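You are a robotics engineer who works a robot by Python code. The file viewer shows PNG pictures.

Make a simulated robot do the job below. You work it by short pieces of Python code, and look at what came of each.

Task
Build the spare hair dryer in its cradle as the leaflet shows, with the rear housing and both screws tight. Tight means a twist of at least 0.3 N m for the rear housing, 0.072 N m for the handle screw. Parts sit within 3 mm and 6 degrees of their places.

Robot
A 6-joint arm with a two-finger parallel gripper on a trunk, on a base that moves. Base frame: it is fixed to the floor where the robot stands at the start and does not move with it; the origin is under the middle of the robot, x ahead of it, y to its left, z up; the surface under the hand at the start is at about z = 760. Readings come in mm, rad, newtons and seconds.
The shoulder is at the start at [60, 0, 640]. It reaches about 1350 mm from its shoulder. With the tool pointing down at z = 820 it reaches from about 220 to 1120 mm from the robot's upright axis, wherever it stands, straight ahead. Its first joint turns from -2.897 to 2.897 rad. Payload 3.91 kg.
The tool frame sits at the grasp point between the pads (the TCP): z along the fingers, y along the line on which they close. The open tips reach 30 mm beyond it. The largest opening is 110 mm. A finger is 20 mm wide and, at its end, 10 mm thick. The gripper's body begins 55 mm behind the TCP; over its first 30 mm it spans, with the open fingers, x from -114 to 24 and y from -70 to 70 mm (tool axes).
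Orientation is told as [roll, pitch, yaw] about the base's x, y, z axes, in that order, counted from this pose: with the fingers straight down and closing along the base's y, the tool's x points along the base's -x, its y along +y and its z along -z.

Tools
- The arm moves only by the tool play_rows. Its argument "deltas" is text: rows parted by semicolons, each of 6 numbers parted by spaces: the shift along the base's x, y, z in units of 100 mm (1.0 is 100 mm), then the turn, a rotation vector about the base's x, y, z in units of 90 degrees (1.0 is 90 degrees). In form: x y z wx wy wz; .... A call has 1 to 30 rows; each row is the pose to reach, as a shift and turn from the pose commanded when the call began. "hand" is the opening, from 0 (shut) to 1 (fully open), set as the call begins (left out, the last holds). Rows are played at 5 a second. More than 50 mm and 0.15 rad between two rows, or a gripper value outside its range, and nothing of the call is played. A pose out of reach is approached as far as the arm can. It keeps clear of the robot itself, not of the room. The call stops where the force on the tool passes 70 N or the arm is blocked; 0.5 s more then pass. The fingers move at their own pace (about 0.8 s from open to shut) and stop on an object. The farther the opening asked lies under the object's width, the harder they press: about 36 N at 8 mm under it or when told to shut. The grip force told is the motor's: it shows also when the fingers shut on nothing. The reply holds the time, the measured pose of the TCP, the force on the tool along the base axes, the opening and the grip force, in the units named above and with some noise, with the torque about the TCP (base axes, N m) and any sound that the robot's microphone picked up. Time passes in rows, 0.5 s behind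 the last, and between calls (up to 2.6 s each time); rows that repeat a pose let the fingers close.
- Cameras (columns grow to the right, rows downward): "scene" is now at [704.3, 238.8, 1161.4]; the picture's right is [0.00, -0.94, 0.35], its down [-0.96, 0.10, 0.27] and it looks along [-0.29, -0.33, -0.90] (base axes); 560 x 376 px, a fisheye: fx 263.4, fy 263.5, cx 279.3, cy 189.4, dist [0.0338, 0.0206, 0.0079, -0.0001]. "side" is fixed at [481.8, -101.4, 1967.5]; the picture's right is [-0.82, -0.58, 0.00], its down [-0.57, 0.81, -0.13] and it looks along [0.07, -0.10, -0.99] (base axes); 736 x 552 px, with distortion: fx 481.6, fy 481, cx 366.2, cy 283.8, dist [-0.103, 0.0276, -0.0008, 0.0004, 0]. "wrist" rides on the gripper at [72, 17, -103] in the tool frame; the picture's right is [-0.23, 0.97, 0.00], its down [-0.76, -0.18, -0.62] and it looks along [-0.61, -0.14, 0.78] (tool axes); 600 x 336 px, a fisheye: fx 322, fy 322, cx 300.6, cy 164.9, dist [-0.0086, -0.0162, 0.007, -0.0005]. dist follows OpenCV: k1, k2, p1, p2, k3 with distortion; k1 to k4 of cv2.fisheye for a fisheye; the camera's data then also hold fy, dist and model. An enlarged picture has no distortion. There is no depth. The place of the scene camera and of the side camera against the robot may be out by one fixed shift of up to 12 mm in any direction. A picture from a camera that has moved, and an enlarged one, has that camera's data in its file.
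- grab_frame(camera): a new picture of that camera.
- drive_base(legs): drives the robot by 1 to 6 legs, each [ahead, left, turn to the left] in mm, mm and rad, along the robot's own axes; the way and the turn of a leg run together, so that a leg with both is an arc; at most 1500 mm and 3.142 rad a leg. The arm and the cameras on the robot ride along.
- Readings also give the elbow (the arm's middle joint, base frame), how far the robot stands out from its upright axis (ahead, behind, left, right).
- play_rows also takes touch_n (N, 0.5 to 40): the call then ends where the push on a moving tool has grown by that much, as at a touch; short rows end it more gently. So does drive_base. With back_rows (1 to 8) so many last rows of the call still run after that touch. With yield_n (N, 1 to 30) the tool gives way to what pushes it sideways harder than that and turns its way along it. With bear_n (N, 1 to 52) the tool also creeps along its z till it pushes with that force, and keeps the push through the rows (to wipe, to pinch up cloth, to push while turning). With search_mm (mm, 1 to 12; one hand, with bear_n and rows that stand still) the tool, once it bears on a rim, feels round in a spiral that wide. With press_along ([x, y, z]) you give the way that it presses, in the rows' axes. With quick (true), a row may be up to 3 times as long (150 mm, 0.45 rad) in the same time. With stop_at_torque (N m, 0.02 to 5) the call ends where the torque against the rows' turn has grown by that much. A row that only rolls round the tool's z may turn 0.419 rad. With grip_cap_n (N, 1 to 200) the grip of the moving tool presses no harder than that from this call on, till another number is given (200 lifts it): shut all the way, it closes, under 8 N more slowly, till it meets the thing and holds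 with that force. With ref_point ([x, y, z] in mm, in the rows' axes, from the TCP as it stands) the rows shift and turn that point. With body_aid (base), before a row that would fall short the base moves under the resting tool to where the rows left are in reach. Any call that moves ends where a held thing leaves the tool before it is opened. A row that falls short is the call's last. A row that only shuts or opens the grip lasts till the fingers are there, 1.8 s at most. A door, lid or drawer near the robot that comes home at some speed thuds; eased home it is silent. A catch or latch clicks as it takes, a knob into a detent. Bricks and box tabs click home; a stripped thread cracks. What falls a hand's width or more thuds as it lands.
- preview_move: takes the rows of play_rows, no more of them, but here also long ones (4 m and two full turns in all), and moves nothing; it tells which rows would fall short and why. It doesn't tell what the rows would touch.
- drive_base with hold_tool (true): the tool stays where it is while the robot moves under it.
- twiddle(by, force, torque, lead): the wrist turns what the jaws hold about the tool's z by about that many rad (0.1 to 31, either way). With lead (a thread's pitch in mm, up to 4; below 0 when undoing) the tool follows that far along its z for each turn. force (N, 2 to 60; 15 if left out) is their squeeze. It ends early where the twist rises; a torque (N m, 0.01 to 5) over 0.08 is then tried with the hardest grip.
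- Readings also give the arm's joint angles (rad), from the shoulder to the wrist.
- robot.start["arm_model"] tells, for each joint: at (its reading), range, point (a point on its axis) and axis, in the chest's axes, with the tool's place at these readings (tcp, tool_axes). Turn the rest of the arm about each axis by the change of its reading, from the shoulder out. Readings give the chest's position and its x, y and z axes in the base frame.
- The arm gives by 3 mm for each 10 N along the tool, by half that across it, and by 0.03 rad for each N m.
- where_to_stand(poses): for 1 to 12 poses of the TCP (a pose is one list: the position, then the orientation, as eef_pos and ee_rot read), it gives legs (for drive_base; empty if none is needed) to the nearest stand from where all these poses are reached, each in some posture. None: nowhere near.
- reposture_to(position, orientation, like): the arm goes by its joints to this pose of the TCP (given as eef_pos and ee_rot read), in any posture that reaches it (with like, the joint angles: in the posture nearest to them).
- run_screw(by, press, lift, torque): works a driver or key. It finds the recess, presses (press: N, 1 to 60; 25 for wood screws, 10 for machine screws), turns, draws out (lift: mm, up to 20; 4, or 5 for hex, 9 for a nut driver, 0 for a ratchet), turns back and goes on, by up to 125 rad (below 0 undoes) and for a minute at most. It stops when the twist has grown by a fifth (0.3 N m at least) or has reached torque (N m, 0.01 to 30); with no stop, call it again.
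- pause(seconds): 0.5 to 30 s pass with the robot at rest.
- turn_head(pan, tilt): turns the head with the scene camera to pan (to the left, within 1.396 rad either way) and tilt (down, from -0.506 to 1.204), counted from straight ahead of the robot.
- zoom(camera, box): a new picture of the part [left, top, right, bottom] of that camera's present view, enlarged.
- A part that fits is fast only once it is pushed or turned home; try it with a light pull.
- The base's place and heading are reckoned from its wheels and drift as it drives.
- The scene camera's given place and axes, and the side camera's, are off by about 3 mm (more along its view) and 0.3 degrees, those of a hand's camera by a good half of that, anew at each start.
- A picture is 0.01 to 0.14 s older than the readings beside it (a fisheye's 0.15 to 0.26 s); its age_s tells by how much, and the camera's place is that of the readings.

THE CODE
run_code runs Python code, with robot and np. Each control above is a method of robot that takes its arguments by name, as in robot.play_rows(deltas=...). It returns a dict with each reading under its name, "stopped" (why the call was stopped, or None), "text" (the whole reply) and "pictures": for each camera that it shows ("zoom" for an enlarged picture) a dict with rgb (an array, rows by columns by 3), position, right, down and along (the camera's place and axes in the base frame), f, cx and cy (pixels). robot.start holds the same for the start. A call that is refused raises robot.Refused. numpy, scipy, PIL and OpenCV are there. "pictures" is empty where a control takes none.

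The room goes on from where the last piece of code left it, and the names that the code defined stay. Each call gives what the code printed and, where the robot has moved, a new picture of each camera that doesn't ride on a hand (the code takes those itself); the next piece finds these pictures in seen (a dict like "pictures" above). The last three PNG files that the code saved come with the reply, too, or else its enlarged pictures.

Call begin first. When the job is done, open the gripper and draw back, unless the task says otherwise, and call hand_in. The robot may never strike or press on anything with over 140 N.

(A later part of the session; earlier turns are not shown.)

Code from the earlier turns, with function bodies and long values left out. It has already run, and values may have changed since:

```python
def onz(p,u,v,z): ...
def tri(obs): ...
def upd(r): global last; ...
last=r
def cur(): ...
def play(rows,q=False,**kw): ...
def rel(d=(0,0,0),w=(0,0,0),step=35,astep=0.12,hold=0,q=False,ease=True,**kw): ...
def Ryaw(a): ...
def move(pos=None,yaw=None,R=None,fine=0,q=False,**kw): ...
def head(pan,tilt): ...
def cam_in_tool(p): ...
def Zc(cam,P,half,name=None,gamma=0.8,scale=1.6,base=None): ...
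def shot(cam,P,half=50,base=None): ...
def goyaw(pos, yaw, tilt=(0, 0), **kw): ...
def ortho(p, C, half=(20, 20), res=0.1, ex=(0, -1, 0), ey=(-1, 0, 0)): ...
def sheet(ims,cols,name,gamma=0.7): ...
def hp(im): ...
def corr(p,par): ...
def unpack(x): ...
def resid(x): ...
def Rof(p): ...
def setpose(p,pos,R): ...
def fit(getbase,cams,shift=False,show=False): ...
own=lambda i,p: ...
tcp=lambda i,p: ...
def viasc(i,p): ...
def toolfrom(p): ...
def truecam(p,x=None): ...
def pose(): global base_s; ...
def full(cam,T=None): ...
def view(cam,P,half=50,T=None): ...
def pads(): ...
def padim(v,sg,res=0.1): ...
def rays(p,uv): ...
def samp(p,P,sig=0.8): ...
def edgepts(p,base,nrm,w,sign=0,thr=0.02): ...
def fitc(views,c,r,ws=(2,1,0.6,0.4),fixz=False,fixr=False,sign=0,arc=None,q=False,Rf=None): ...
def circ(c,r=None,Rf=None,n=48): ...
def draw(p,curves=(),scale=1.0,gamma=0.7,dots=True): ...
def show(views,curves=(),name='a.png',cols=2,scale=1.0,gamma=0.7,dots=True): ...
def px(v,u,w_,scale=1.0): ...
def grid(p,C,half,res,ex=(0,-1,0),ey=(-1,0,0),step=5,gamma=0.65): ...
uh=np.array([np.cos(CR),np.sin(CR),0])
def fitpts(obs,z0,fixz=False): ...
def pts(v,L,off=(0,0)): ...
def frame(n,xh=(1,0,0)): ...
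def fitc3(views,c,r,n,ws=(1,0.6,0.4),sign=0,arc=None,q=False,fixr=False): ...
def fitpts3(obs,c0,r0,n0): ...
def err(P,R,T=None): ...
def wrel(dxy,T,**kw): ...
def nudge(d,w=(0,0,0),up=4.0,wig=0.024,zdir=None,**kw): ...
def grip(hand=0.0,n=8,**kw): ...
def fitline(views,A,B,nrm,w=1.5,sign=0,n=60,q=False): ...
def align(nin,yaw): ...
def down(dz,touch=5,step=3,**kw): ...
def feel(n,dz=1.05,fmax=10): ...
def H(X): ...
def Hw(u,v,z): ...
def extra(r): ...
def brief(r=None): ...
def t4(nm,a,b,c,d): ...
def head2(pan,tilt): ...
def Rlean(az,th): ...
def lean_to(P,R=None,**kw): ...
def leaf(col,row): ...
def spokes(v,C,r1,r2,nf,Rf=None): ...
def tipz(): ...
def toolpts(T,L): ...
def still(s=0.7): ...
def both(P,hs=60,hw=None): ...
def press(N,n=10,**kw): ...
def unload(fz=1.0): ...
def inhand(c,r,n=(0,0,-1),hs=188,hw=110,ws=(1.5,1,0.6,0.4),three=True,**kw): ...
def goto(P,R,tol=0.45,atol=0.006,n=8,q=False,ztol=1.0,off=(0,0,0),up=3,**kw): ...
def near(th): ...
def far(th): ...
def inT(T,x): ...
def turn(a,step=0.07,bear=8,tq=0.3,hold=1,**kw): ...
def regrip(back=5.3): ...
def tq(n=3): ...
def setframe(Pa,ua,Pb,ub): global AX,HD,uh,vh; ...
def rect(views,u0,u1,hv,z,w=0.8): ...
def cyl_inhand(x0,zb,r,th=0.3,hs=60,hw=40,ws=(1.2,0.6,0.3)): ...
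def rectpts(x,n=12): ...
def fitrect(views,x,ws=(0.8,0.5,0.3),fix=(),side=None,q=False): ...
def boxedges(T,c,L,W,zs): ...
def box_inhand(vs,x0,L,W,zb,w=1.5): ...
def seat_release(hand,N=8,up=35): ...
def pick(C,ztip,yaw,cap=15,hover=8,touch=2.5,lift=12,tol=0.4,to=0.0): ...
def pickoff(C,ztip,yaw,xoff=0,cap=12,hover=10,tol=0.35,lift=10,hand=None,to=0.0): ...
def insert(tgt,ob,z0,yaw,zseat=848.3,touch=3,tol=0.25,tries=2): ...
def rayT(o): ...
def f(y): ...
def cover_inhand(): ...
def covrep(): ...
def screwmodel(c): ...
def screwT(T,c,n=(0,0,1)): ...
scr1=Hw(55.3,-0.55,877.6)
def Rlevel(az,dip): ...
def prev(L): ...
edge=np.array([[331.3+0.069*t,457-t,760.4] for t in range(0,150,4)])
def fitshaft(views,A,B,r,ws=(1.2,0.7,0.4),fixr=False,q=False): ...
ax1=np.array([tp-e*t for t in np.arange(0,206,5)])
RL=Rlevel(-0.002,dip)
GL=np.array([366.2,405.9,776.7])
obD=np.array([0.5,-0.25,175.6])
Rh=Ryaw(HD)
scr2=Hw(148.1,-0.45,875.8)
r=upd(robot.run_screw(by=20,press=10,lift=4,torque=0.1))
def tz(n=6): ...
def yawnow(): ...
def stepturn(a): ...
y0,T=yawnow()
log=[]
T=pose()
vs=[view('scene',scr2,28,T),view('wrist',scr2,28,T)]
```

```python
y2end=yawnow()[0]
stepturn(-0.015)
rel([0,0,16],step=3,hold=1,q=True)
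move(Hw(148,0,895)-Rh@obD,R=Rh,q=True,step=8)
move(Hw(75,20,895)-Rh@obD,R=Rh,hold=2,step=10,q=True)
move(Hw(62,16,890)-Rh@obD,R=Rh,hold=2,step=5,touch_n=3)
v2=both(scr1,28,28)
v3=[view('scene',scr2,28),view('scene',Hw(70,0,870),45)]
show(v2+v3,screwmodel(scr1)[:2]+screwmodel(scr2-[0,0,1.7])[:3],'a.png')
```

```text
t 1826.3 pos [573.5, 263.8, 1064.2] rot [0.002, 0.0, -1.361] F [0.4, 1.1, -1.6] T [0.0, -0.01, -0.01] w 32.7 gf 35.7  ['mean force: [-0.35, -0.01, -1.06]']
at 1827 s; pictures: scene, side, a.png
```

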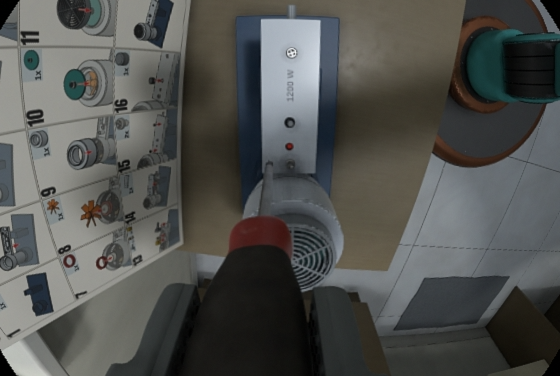

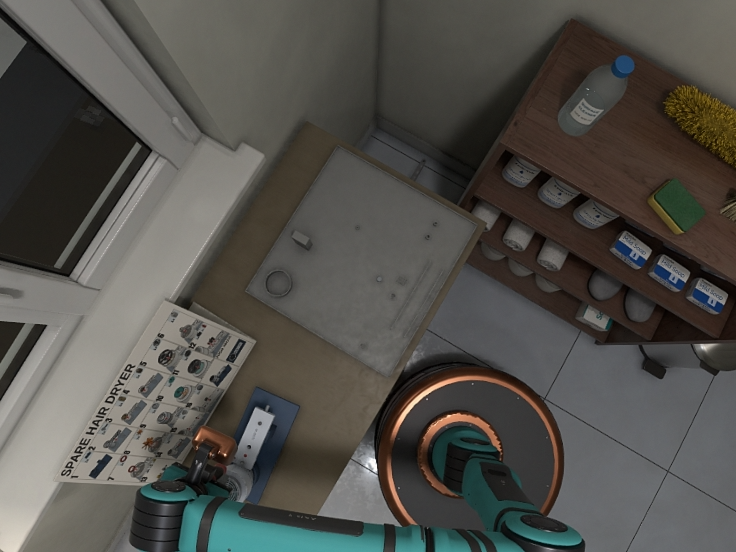

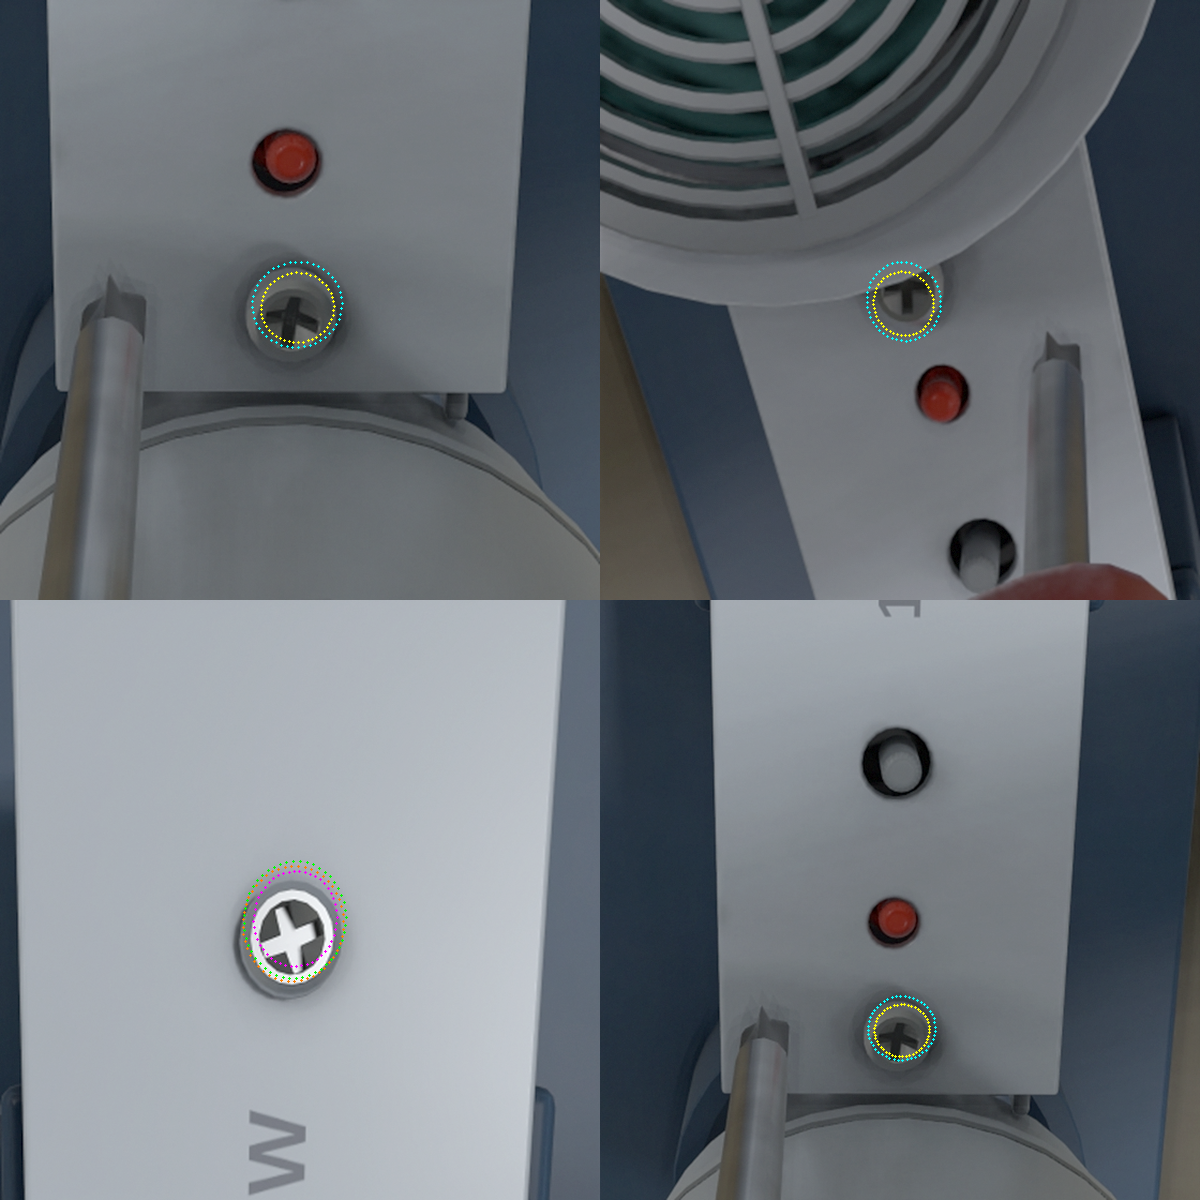

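```python
s,w=v2
X,er=tri([px(s,292,319),px(w,308,294)]); print(H(X),er)
scr1=onz(*px(s,292,319),877.6); print(H(scr1))
move(scr1+uh*3+[0,0,11]-Rh@obD,R=Rh,step=5,q=True)
goto(scr1+[0,0,5.5],Rh,off=obD,tol=0.5,atol=0.008,step=3,n=8)
r=upd(robot.run_screw(by=14,press=10,lift=4,torque=0.1)); print(r['text'])
still(); T=pose(); print('tip',H(T[0]+T[1]@obD),T[1][:,2],last['joint angles'])
vs=[view('scene',scr1,28,T),view('wrist',scr1,28,T)]
show(vs,screwmodel(scr1)[:2],'a.png')
```

```text
[ 54.24   0.15 877.83] [0.14, 0.14]
[ 54.14  -0.01 877.6 ]
  goto 5 err [0.46 0.02 0.2 ] [ 3.3 -0.4  0.9] F [-0.2, 0.6, -0.5]
time_s: 1893.7
eef_pos: [555.9, 266.5, 1052.9]
ee_rot: [-0.003, -0.001, -1.625]
wrist_force: [0.3, -0.1, -0.3]
torque: [0.0, -0.03, 0.0]
grip_width: 32.6
gripper_force: 35.6
joint angles: [-0.494, -0.059, 0.0, 1.667, 0.0, 1.532, 2.119]
elbow: [69.4, 2.1, 1234.5]
robot x, y, heading: [0.8, 2.4, -0.0]
stands out: [613.0, 305.0, 366.0, 305.0]
chest position: [61.0, 1.1, 638.7]
chest axes: [[1.0, 0.0, -0.0026], [0.0, 1.0, -0.0009], [0.0026, 0.0009, 1.0]]
head pan, tilt: [-0.002, 0.422]
turned: 12.881
tip [ 54.15  -0.22 877.3 ] [-0. -0. -1.] [-0.494, -0.059, 0.0, 1.667, 0.0, 1.532, 2.119]
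at 1894 s; pictures: scene, side, a.png
```

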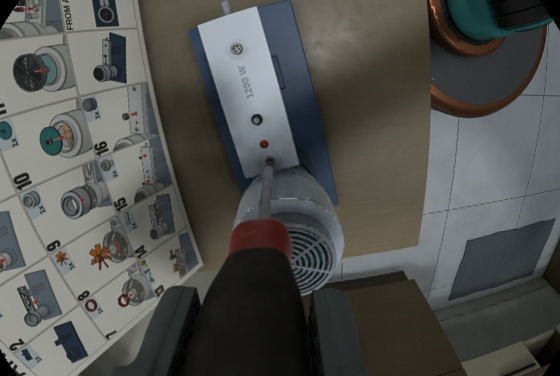

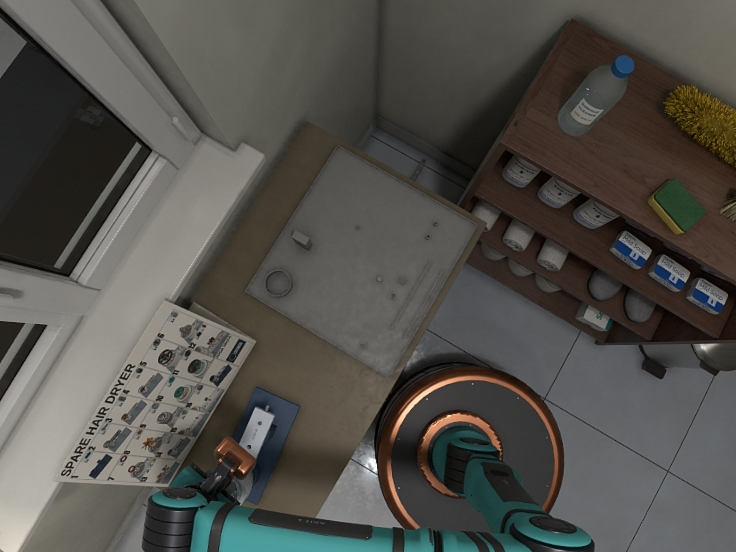

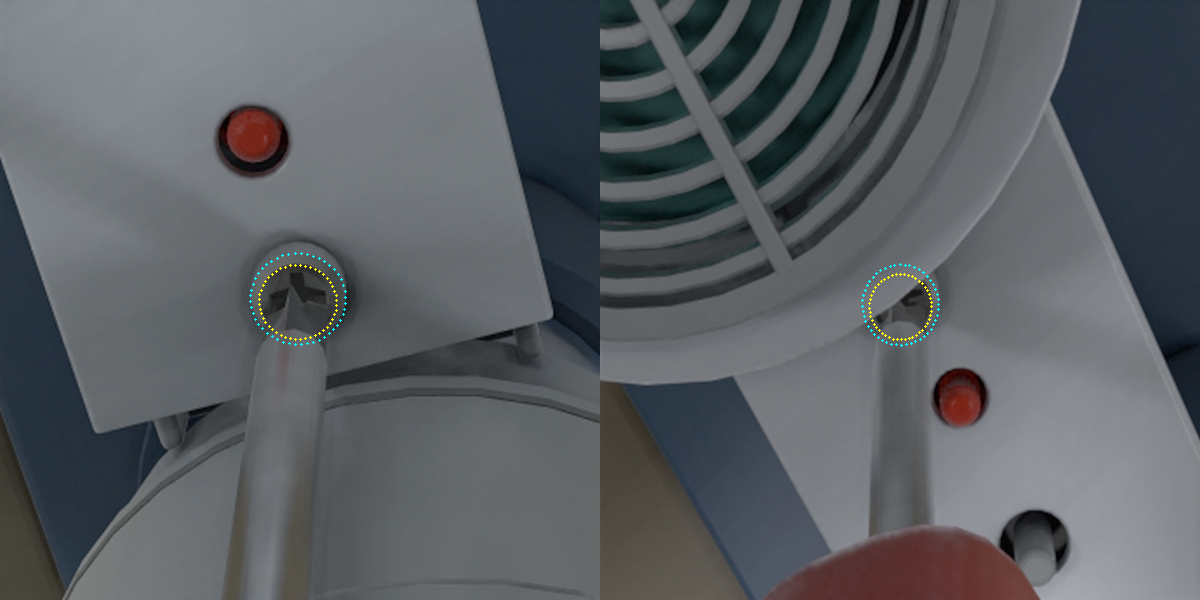

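```python
r=down(7,3,step=1.1)
play([np.zeros(6)]*12,bear_n=10); y0,T=yawnow(); print(H(T[0]+T[1]@obD))
print('base %.3f %.1f %.3f'%tz(10))
run=[]
for i in range(10):
    stepturn(0.04); t=tz(6); y,T=yawnow(); print('%.3f  tq %.3f  F %.1f'%(y0-y,t[0],t[1]),H(T[0]+T[1]@obD)); run.append(t[0])
print('running %.3f'%np.mean(run[4:]))
T=pose(); vs=[view('scene',scr1,28,T),view('wrist',scr1,28,T)]
show(vs,[],'a.png')
```

```text
t 1896.3 pos [554.9, 266.4, 1047.4] rot [-0.001, 0.0, -1.625] F [0.3, 0.8, -0.7] T [0.05, -0.04, -0.01] w 32.6 gf 35.3 STOP stopped in row 7: the force on the tool changed by as much as was aske []
t 1898.9 pos [554.5, 266.0, 1047.1] rot [0.002, 0.003, -1.624] F [0.2, 0.4, 8.9] T [0.13, -0.05, -0.02] w 32.6 gf 35.6  ['mean force: [0.24, 0.29, 9.04]']
[ 53.95  -0.08 871.99]
base 0.005 8.1 0.007
0.035  tq -0.017  F 10.6 [ 54.04  -0.24 871.98]
0.074  tq 0.003  F 8.0 [ 54.11  -0.24 871.99]
0.115  tq -0.003  F 8.3 [ 54.13  -0.23 872.  ]
0.154  tq 0.015  F 10.6 [ 54.1   -0.27 871.93]
0.193  tq -0.000  F 11.0 [ 54.06  -0.24 871.96]
0.237  tq -0.003  F 8.0 [ 54.05  -0.35 871.91]
0.275  tq -0.003  F 8.1 [ 54.04  -0.34 871.93]
0.315  tq -0.002  F 8.3 [ 54.13  -0.44 871.98]
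0.354  tq 0.000  F 8.0 [ 54.1   -0.48 871.94]
0.394  tq -0.007  F 8.3 [ 54.09  -0.46 871.91]
running -0.003
at 1941 s; pictures: scene, side, a.png
```

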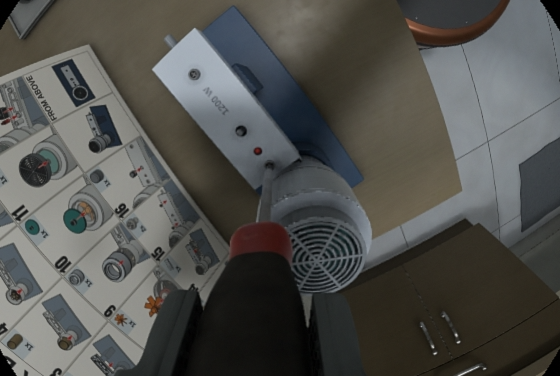

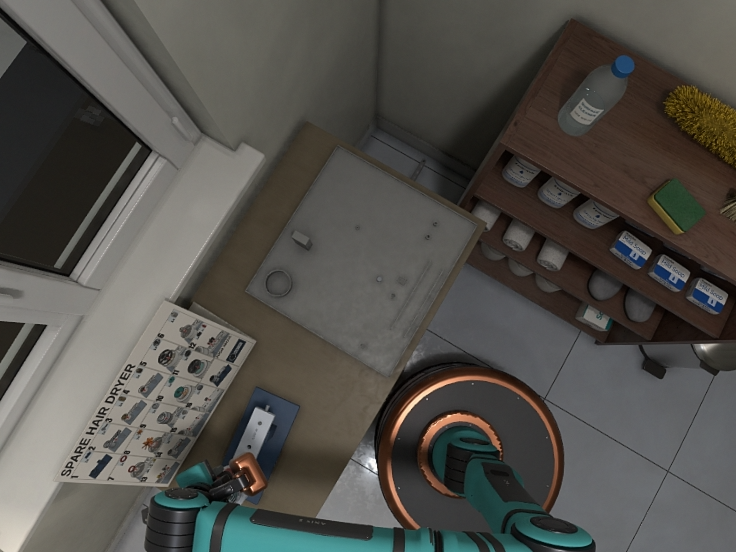

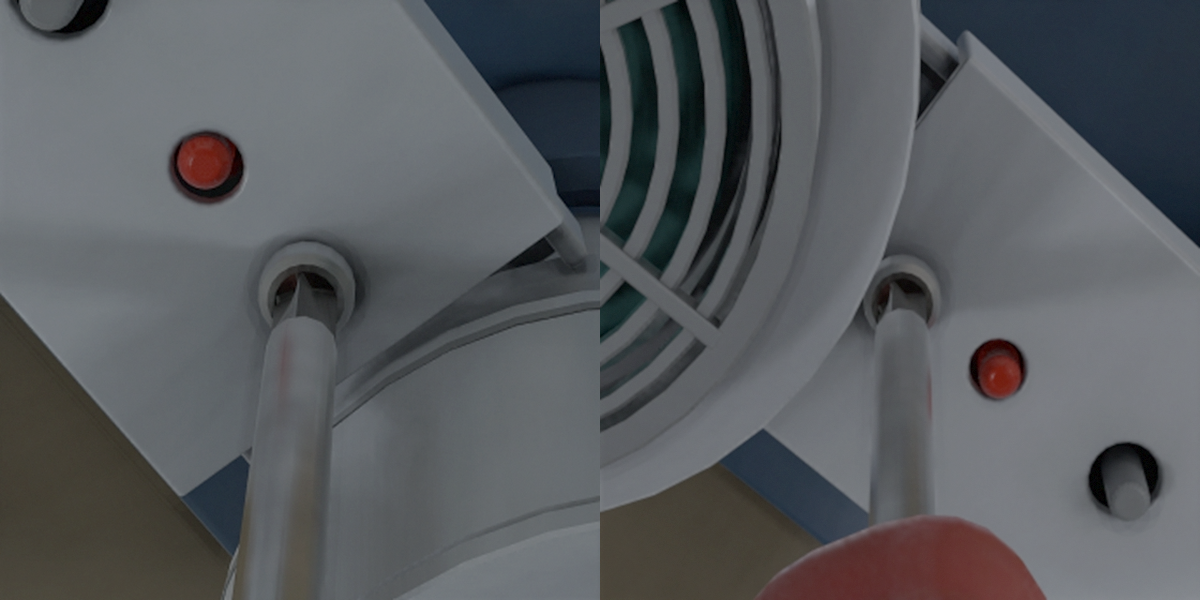

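```python
T=pose(); X=T[0]+T[1]@obD; scr1=np.r_[X[:2],875.6]
rel([0,0,12],step=2.5,hold=1,q=True)
move(scr1+[0,0,8]-Rh@obD,R=Rh,step=5,q=True)
goto(scr1+[0,0,5.5],Rh,off=obD,tol=0.5,atol=0.008,step=3,n=8)
T=pose(); v0=view('scene',scr1,28,T)
r=upd(robot.run_screw(by=20,press=10,lift=4,torque=0.1)); print(r['text'])
still(); T=pose(); print('tip',H(T[0]+T[1]@obD),T[1][:,2],last['joint angles'])
vs=[v0,view('scene',scr1,28,T)]
show(vs,screwmodel(scr1)[:2],'a.png')
```

```text
goto 2 err [-0.21  0.07 -0.06] [ 4.1 -0.9  4.5] F [-0.7, 0.5, -0.4]
time_s: 2000.4
eef_pos: [555.3, 266.5, 1050.2]
ee_rot: [-0.001, -0.004, -1.677]
wrist_force: [-0.1, 0.9, -1.9]
torque: [0.0, -0.01, -0.01]
grip_width: 32.6
gripper_force: 35.1
joint angles: [-0.497, -0.059, 0.0, 1.672, -0.005, 1.529, 2.175]
elbow: [71.2, 7.5, 1235.4]
robot x, y, heading: [0.8, 2.4, -0.0]
stands out: [613.0, 305.0, 366.0, 305.0]
chest position: [61.0, 1.1, 638.7]
chest axes: [[1.0, 0.0, -0.0025], [0.0, 1.0, -0.0009], [0.0025, 0.0009, 1.0]]
head pan, tilt: [-0.002, 0.422]
turned: 11.816
tip [ 54.34  -0.95 874.9 ] [-0. -0. -1.] [-0.497, -0.059, 0.0, 1.672, -0.005, 1.529, 2.175]
at 2001 s; pictures: scene, side, a.png
```

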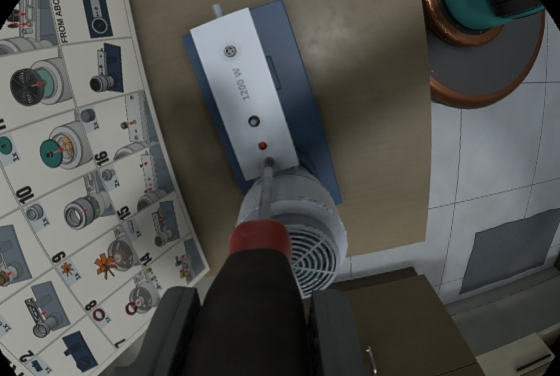

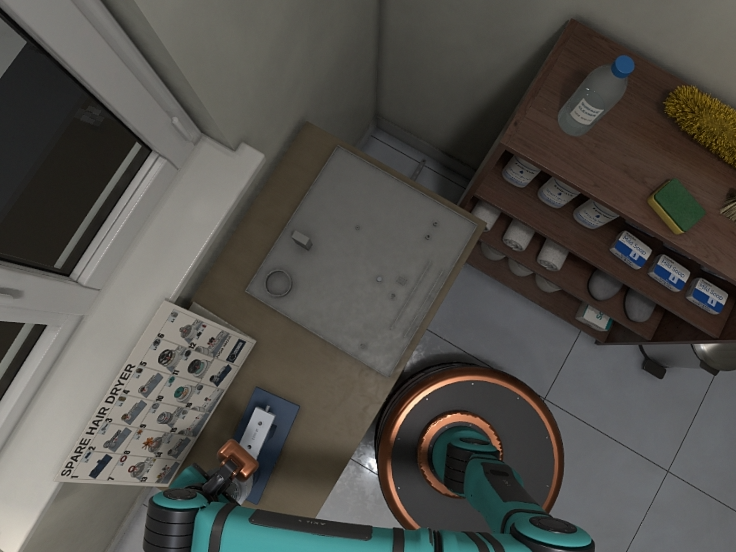

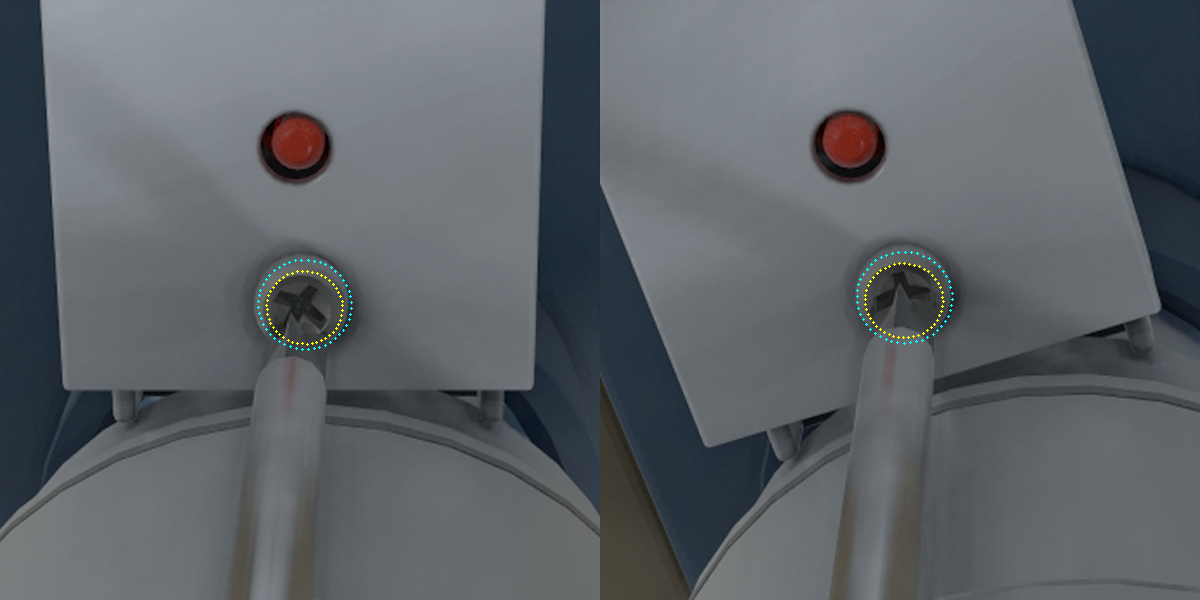

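```python
y1,T=yawnow(); X=T[0]+T[1]@obD; scr1=np.r_[X[:2],874.2]
rel([0,0,5],step=2.5,q=True)
for k in (1,2):
    Rn=Ryaw(y1+k*np.pi/2); move(scr1+[0,0,6]-Rn@obD,R=Rn,q=True,astep=0.12)
goto(scr1+[0,0,2.0],Rn,off=obD,tol=0.5,atol=0.008,step=3,n=8)
r=down(9,3,step=1.1)
play([np.zeros(6)]*12,bear_n=10); y0,T=yawnow(); print(H(T[0]+T[1]@obD),last['joint angles'])
print('base %.3f %.1f %.3f'%tz(6))
vs=[view('scene',scr1,28,T),view('wrist',scr1,28,T)]
show(vs,[],'a.png')
```

```text
goto 1 err [-0.38 -0.24  0.73] [-1.9  2.5 -0.3] F [-0.4, 0.0, -0.8]
t 2012.5 pos [554.7, 265.9, 1046.1] rot [-0.003, -0.005, 1.463] F [0.4, -0.3, -1.2] T [0.06, -0.04, 0.0] w 32.6 gf 34.7 STOP stopped in row 8: the force on the tool changed by as much as was aske []
t 2015.2 pos [554.7, 265.5, 1045.8] rot [-0.003, -0.006, 1.464] F [1.5, 1.2, 10.8] T [0.13, -0.11, 0.02] w 32.6 gf 34.8  ['mean force: [0.46, 0.94, 8.61]']
[ 54.02   0.12 870.46] [-0.494, -0.063, 0.0, 1.686, 0.003, 1.51, -0.972]
base 0.015 10.8 0.006
at 2018 s; pictures: scene, side, a.png
```

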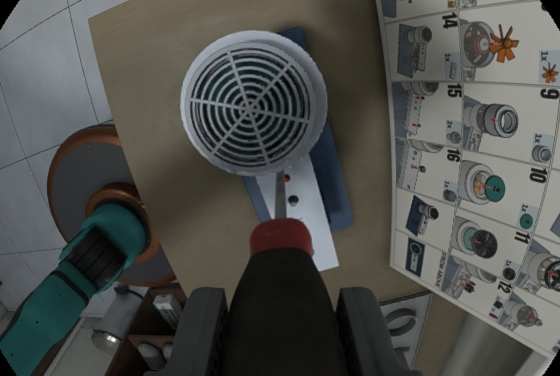

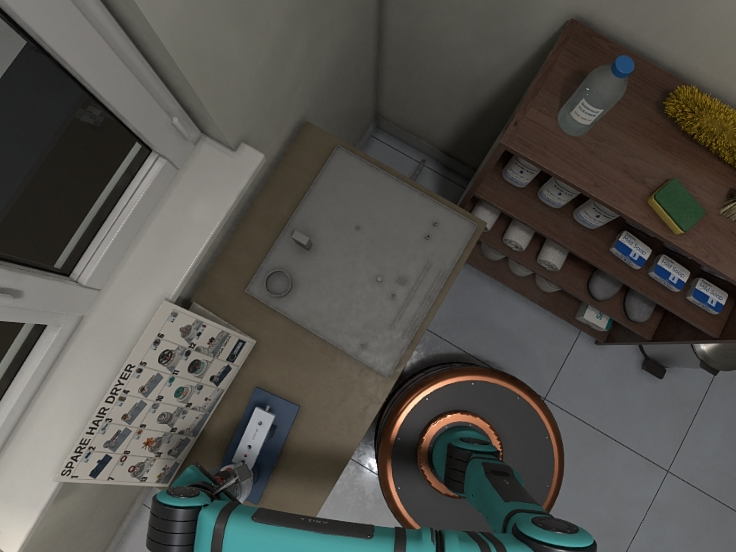

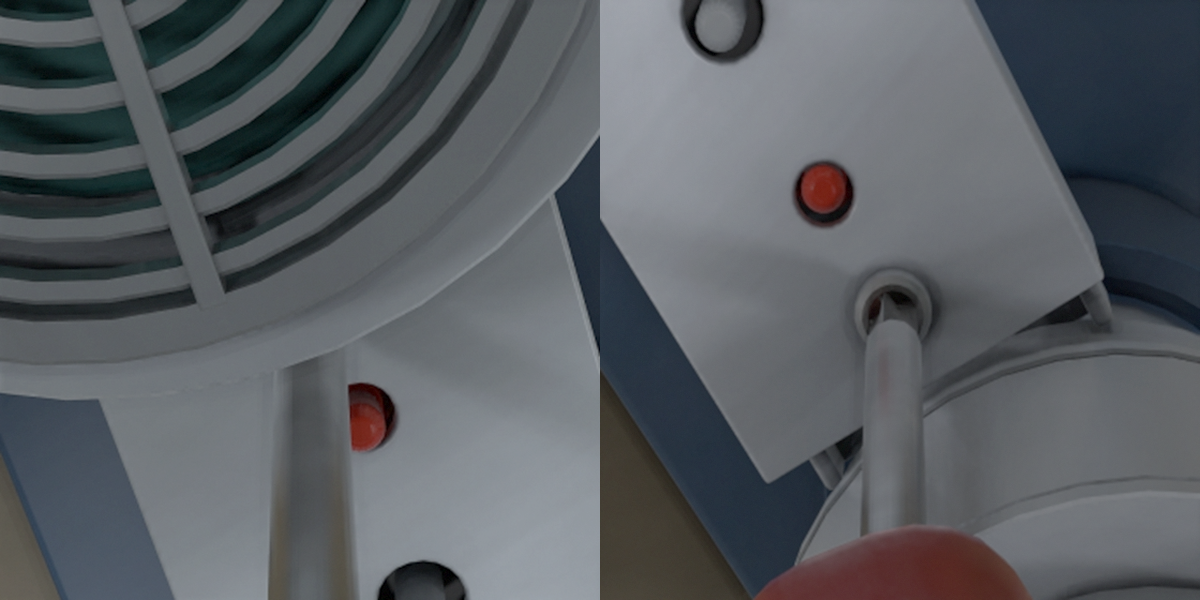

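```python
log=[];t=(0,)
for i in range(45):
    a=0.1 if t[0]<0.06 else 0.05
    stepturn(a); t=tz(4 if t[0]<0.06 else 6); y,T=yawnow(); print('%.3f  tq %.3f  F %.1f'%((y0-y),t[0],t[1]),H(T[0]+T[1]@obD)); log.append((y0-y,t[0]))
    if t[1]<6: play([np.zeros(6)]*6,bear_n=10,q=True)
    if t[0]>0.135 or (len(log)>2 and np.mean([l[1] for l in log[-3:]])>0.107) or last['joint angles'][6]>2.7: break
T=pose(); vs=[view('scene',scr1,28,T),view('wrist',scr1,28,T)]
show(vs,[],'a.png')
```

```text
0.091  tq 0.060  F 10.8 [ 54.15   0.17 870.42]
0.142  tq 0.097  F 8.0 [ 54.2    0.08 870.44]
0.192  tq 0.082  F 7.9 [ 54.28   0.04 870.43]
0.240  tq 0.090  F 7.9 [ 54.35  -0.08 870.47]
0.291  tq 0.095  F 8.0 [ 54.5   -0.18 870.41]
0.342  tq 0.102  F 7.6 [ 54.58  -0.19 870.46]
0.392  tq 0.092  F 10.9 [ 54.65  -0.28 870.43]
0.441  tq 0.093  F 8.3 [ 54.61  -0.37 870.46]
0.490  tq 0.118  F 8.0 [ 54.67  -0.53 870.39]
0.541  tq 0.110  F 10.6 [ 54.71  -0.55 870.45]
at 2054 s; pictures: scene, side, a.png
```

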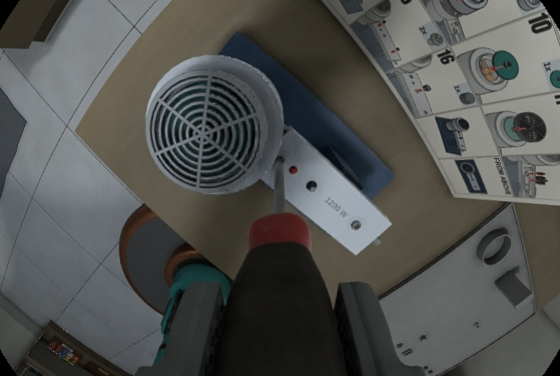

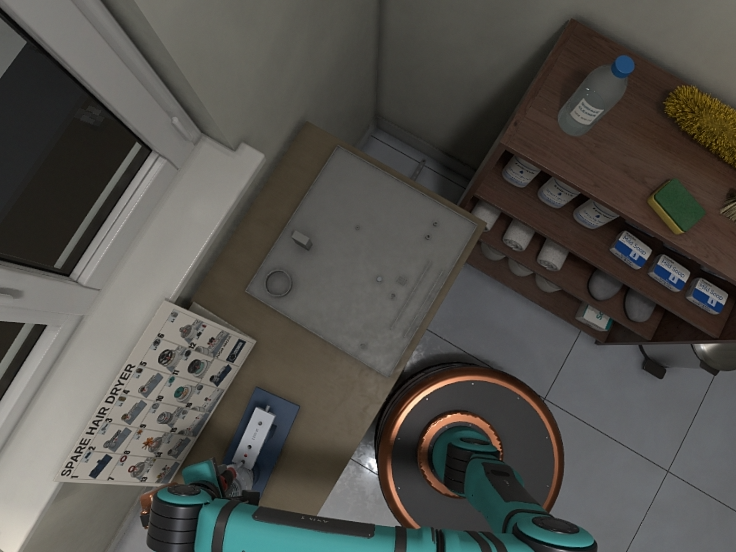

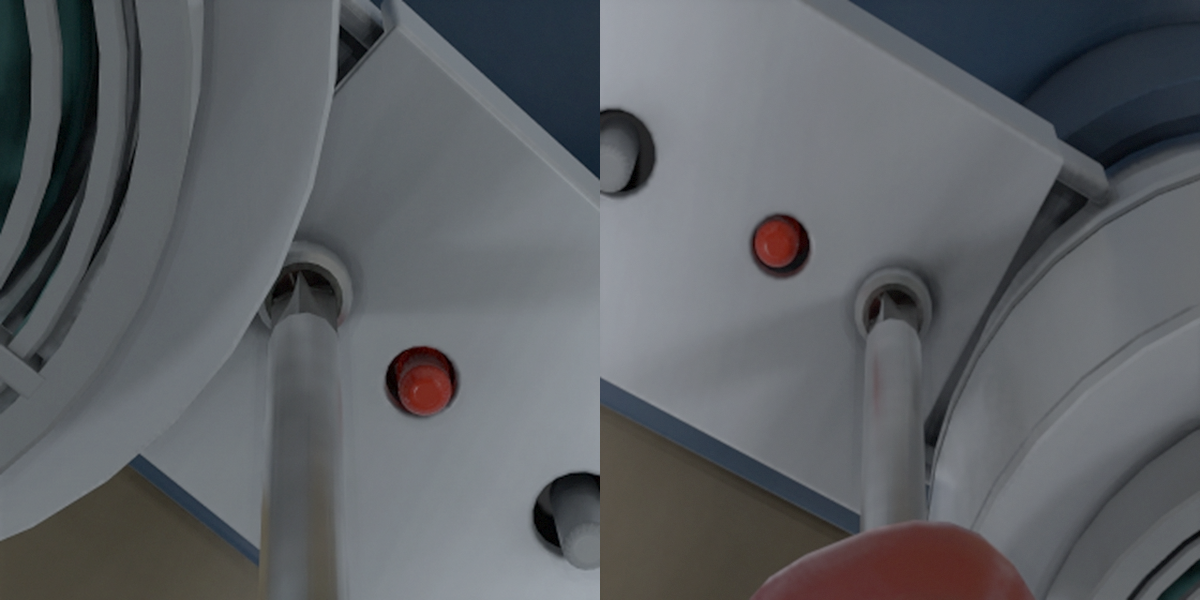

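```python
for i in range(3):
    stepturn(0.04); t=tz(6); y,T=yawnow(); print('%.3f  tq %.3f  F %.1f'%((y0-y),t[0],t[1]),H(T[0]+T[1]@obD))
    if t[0]>0.13: break
stepturn(-0.015)
rel([0,0,14],step=3,hold=1,q=True)
print('free: %.3f %.1f %.3f'%tz(12))
p,R=cur(); move(p+uh*15+[0,0,8],R=R,q=True,step=6)
move(Hw(90,10,895)-Ryaw(0)@obD,R=Ryaw(0),q=True,step=10)
move(Hw(138,14,890)-Rh@obD,R=Rh,hold=2,step=10,q=True)
v2=both(scr2,28,28)
show(v2,screwmodel(np.r_[scr2[:2],874.1])[:3],'a.png',scale=1.2)
```

```text
0.581  tq 0.115  F 7.9 [ 54.67  -0.65 870.42]
0.620  tq 0.115  F 10.9 [ 54.7   -0.74 870.44]
0.660  tq 0.102  F 10.5 [ 54.7   -0.74 870.42]
free: -0.008 -0.8 0.004
at 2082 s; pictures: scene, side, a.png
```

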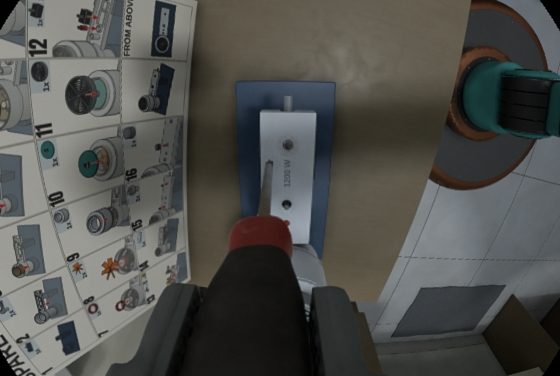

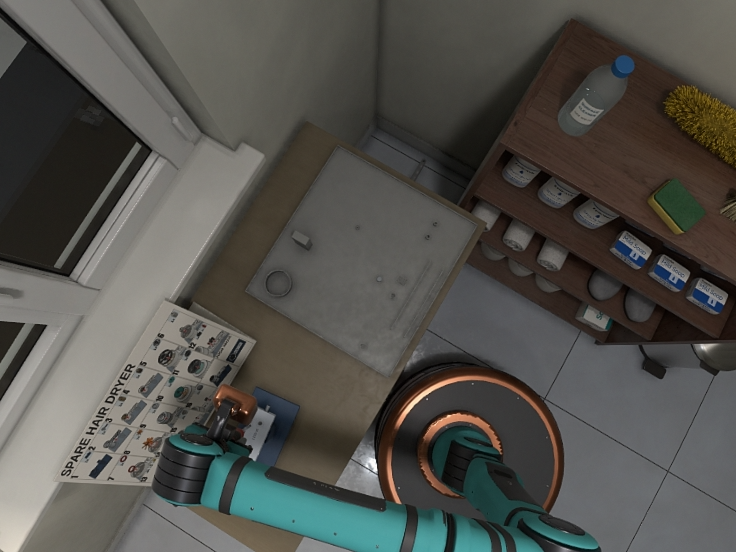

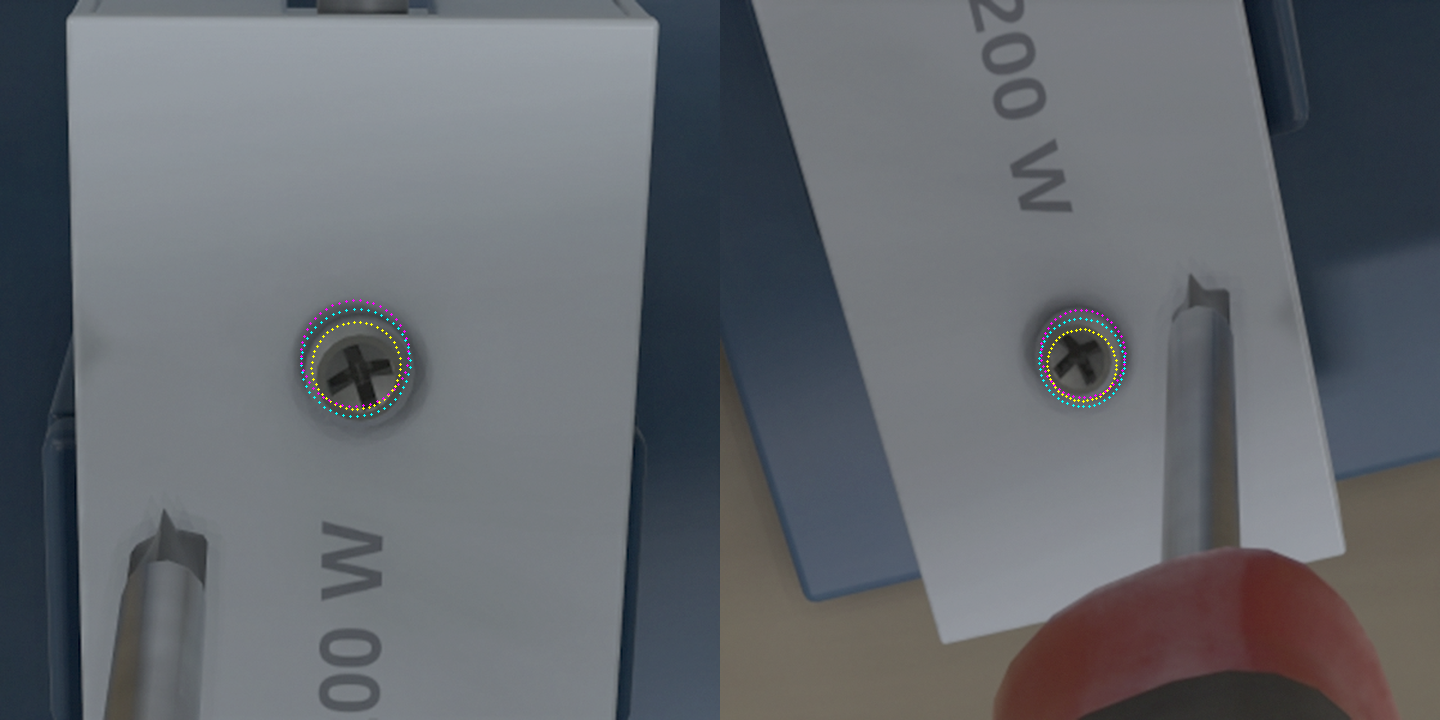

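```python
s,w=v2
X,er=tri([px(s,361,377,1.2),px(w,358,361,1.2)]); print(H(X),er)
scr2=np.r_[X[:2],874.1]
Rn=Ryaw(y2end+0.02)
move(scr2+[0,0,9]-Rn@obD,R=Rn,q=True,step=6)
goto(scr2+[0,0,2.0],Rn,off=obD,tol=0.5,atol=0.008,step=3,n=8)
r=down(9,3,step=1.1)
play([np.zeros(6)]*12,bear_n=10); y0,T=yawnow(); print(H(T[0]+T[1]@obD),y0-y2end)
print('base %.3f %.1f %.3f'%tz(6)); log=[]
if H(T[0]+T[1]@obD)[2]<871.2:
  for i in range(8):
    stepturn(0.03); t=tz(6); y,T=yawnow(); print('%.3f  tq %.3f  F %.1f'%((y2end-y),t[0],t[1]),H(T[0]+T[1]@obD)); log.append(t[0])
    if t[0]>0.135 or (len(log)>2 and np.mean(log[-3:])>0.108): break
```

```text
[147.36  -0.76 874.71] [0.08, 0.08]
  goto 2 err [-0.34  0.33 -0.29] [ 2.4  1.1 -0.5] F [1.1, 0.2, -0.1]
t 2091.0 pos [574.8, 176.2, 1047.2] rot [-0.002, 0.002, 0.294] F [-0.5, 0.2, -1.0] T [-0.01, 0.02, -0.01] w 32.8 gf 34.8 STOP stopped in row 7: the force on the tool changed by as much as was aske []
t 2093.7 pos [574.5, 176.8, 1046.8] rot [-0.003, 0.003, 0.294] F [-0.4, -0.2, 6.0] T [-0.08, 0.14, 0.08] w 32.8 gf 35.4  ['mean force: [-0.59, -0.34, 8.32]']
[147.65  -0.96 870.4 ] 0.022370270431395
base 0.067 7.0 0.010
0.005  tq 0.128  F 8.5 [147.56  -1.03 870.38]
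0.031  tq 0.123  F 8.5 [147.52  -0.96 870.39]
0.062  tq 0.127  F 7.6 [147.58  -0.91 870.36]
at 2108 s; pictures: scene, side
```

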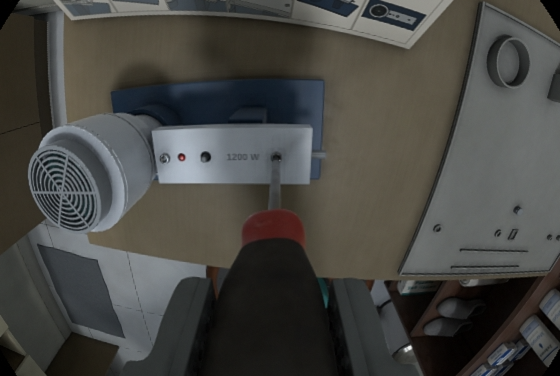

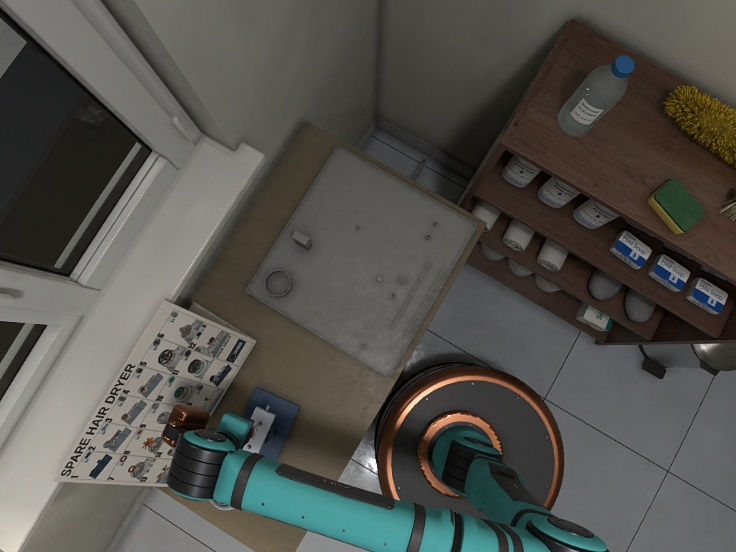

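```python
stepturn(-0.015)
rel([0,0,14],step=3,hold=1,q=True)
p,R=cur(); move([p[0],p[1],1160],R=R,q=True,step=15)
move([440,250,1160],yaw=0.0,q=True,step=25)
move([420,400,1130],yaw=0.0,q=True,step=25)
move([400,408,1100],R=Rlevel(0,0.8),q=True,astep=0.08)
move([375,408,1080],R=RL,q=True,astep=0.08)
move([366,407,850],R=RL,q=True,step=20,hold=1)
r=move(GL+[0,0,12],R=RL,step=8,hold=2)
still(); T=pose(); print(T[0],last['joint angles'])
vL=[view('scene',[450,406,775],188,T)]
show(vL,[np.array([T[0]+T[1]@[0,0,t] for t in range(-30,176,5)]),edge],'a.png')
```

```text
t 2128.1 pos [366.8, 404.1, 787.8] rot [0.048, -1.514, -0.049] F [-0.6, 0.2, 0.4] T [-0.01, 0.05, 0.0] w 32.8 gf 34.9  ['mean force: [0.1, -0.44, -0.82]']
[365.61 404.55 788.52] [-1.328, 0.044, 0.0, 2.506, -1.74, 1.389, 2.564]
at 2129 s; pictures: scene, side, a.png
```

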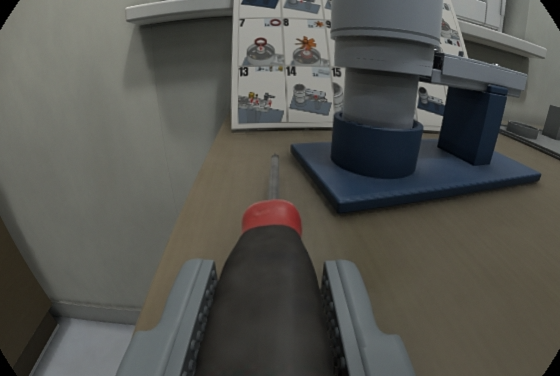

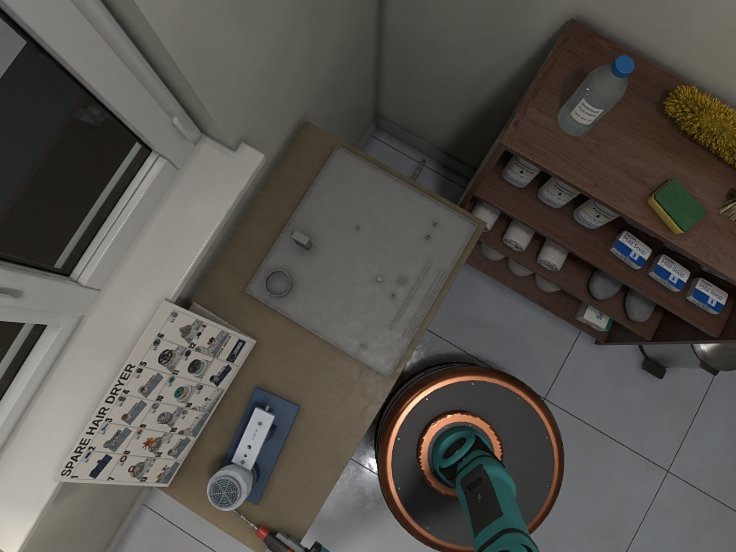

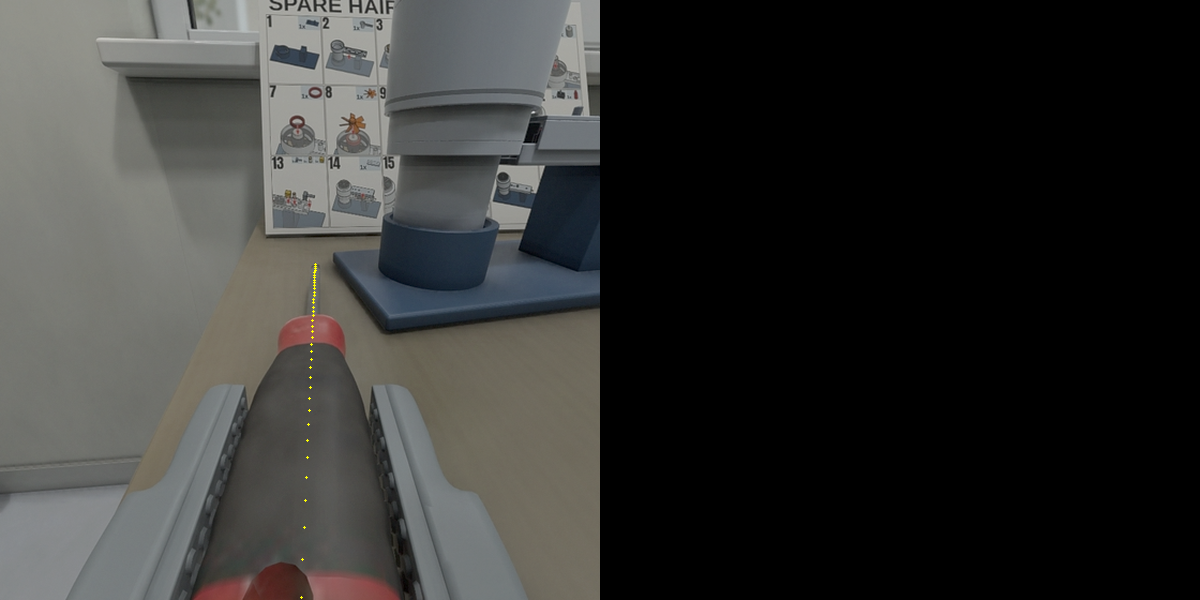

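```python
goto(GL+[0,0,5],RL,tol=1.0,atol=0.006,n=4,ztol=2.0,step=4)
r=down(9,2.0,step=1.1); still(0.5); T=pose(); print(T[0],last['wrist_force'])
assert T[0][2]<777.6
grip(0.36,5,q=True); still(1.0); T=pose(); v1=view('scene',[420,406,775],188,T)
still(2.0); T=pose(); v2=view('scene',[420,406,775],188,T)
show([v1,v2],[ax1],'a.png')
```

```text
goto 1 err [-0.91  0.55  0.58] [-2.5  2.8 -0.5] F [-0.4, 0.1, -0.4]
t 2132.1 pos [368.2, 404.8, 777.1] rot [0.028, -1.508, -0.027] F [0.3, 0.3, -0.3] T [0.02, 0.05, -0.01] w 32.8 gf 35.2 STOP stopped in row 7: the force on the tool changed by as much as was aske []
[367.18 405.18 776.58] [0.4, 0.4, 0.3]
at 2137 s; pictures: scene, side, a.png
```

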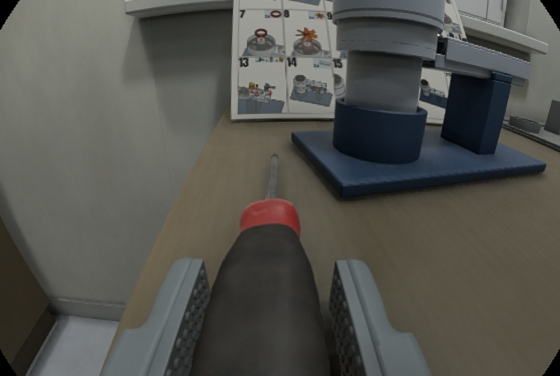

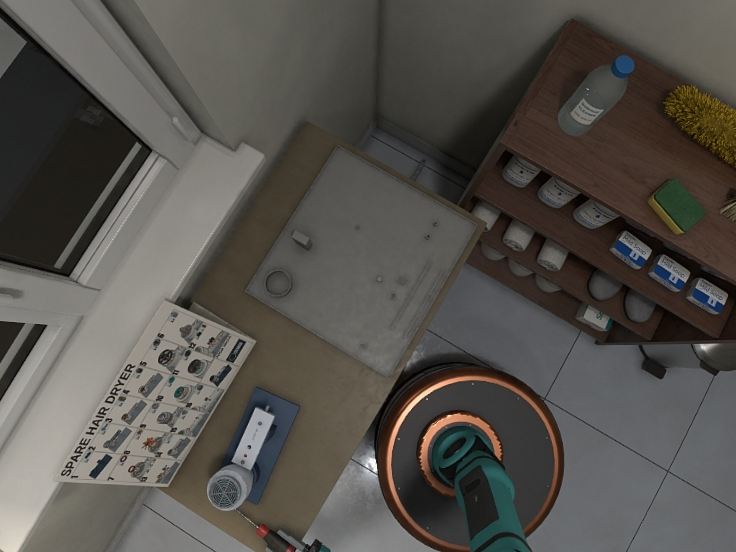

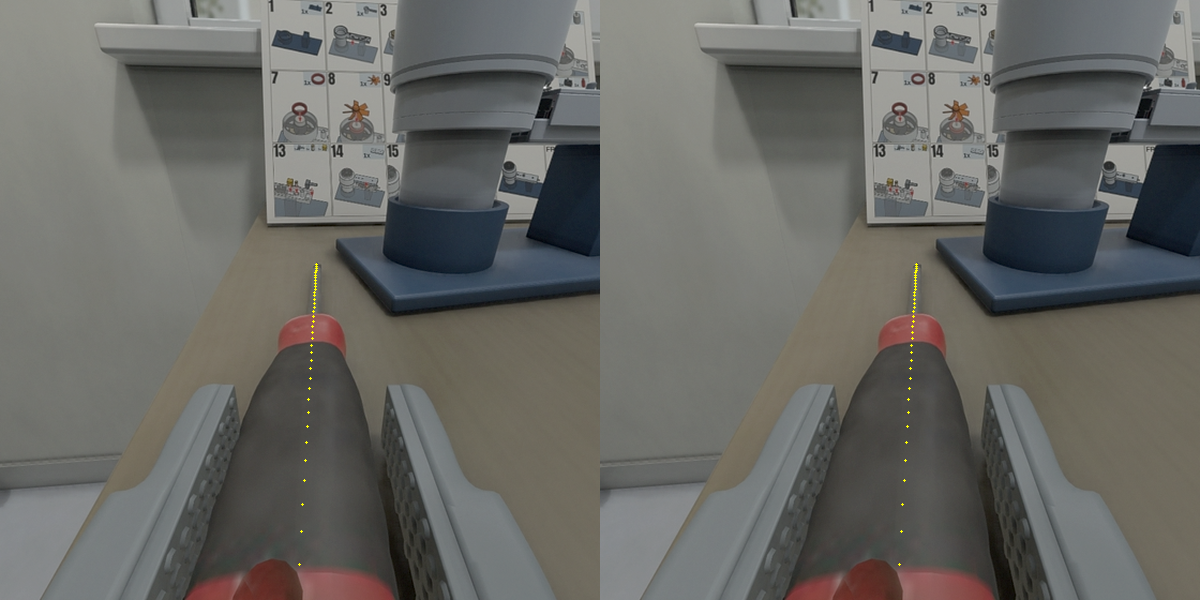

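```python
grip(0.44,4,q=True)
rel([0,0,40],step=5,hold=1,q=True)
move([366,408,860],R=RL,q=True,step=15)
move([366,410,895],R=Rlevel(0,0.5),q=True,astep=0.08)
move([370,410,930],R=Rlevel(0,1.0),q=True,astep=0.08)
move([383,407,930],R=Ryaw(0),q=True,astep=0.08)
move([383,406,860],R=Ryaw(0),hold=2,step=15,hand=0.4)
still(); T=pose(); vA=[view('scene',[430,406,775],170,T),view('wrist',[380,406,775],130,T)]
show(vA,[ax1+[1.2,0,0]],'a.png'); print(last['joint angles'])
```

```text
t 2150.3 pos [383.6, 405.4, 857.8] rot [-0.002, 0.001, -0.007] F [-0.3, 0.2, -0.2] T [0.02, 0.01, 0.06] w 43.7 gf 0.0  ['mean force: [0.28, -0.22, -0.16]']
[-0.901, -0.087, 0.0, 2.054, -0.003, 1.176, 0.908]
at 2151 s; pictures: scene, side, a.png
```

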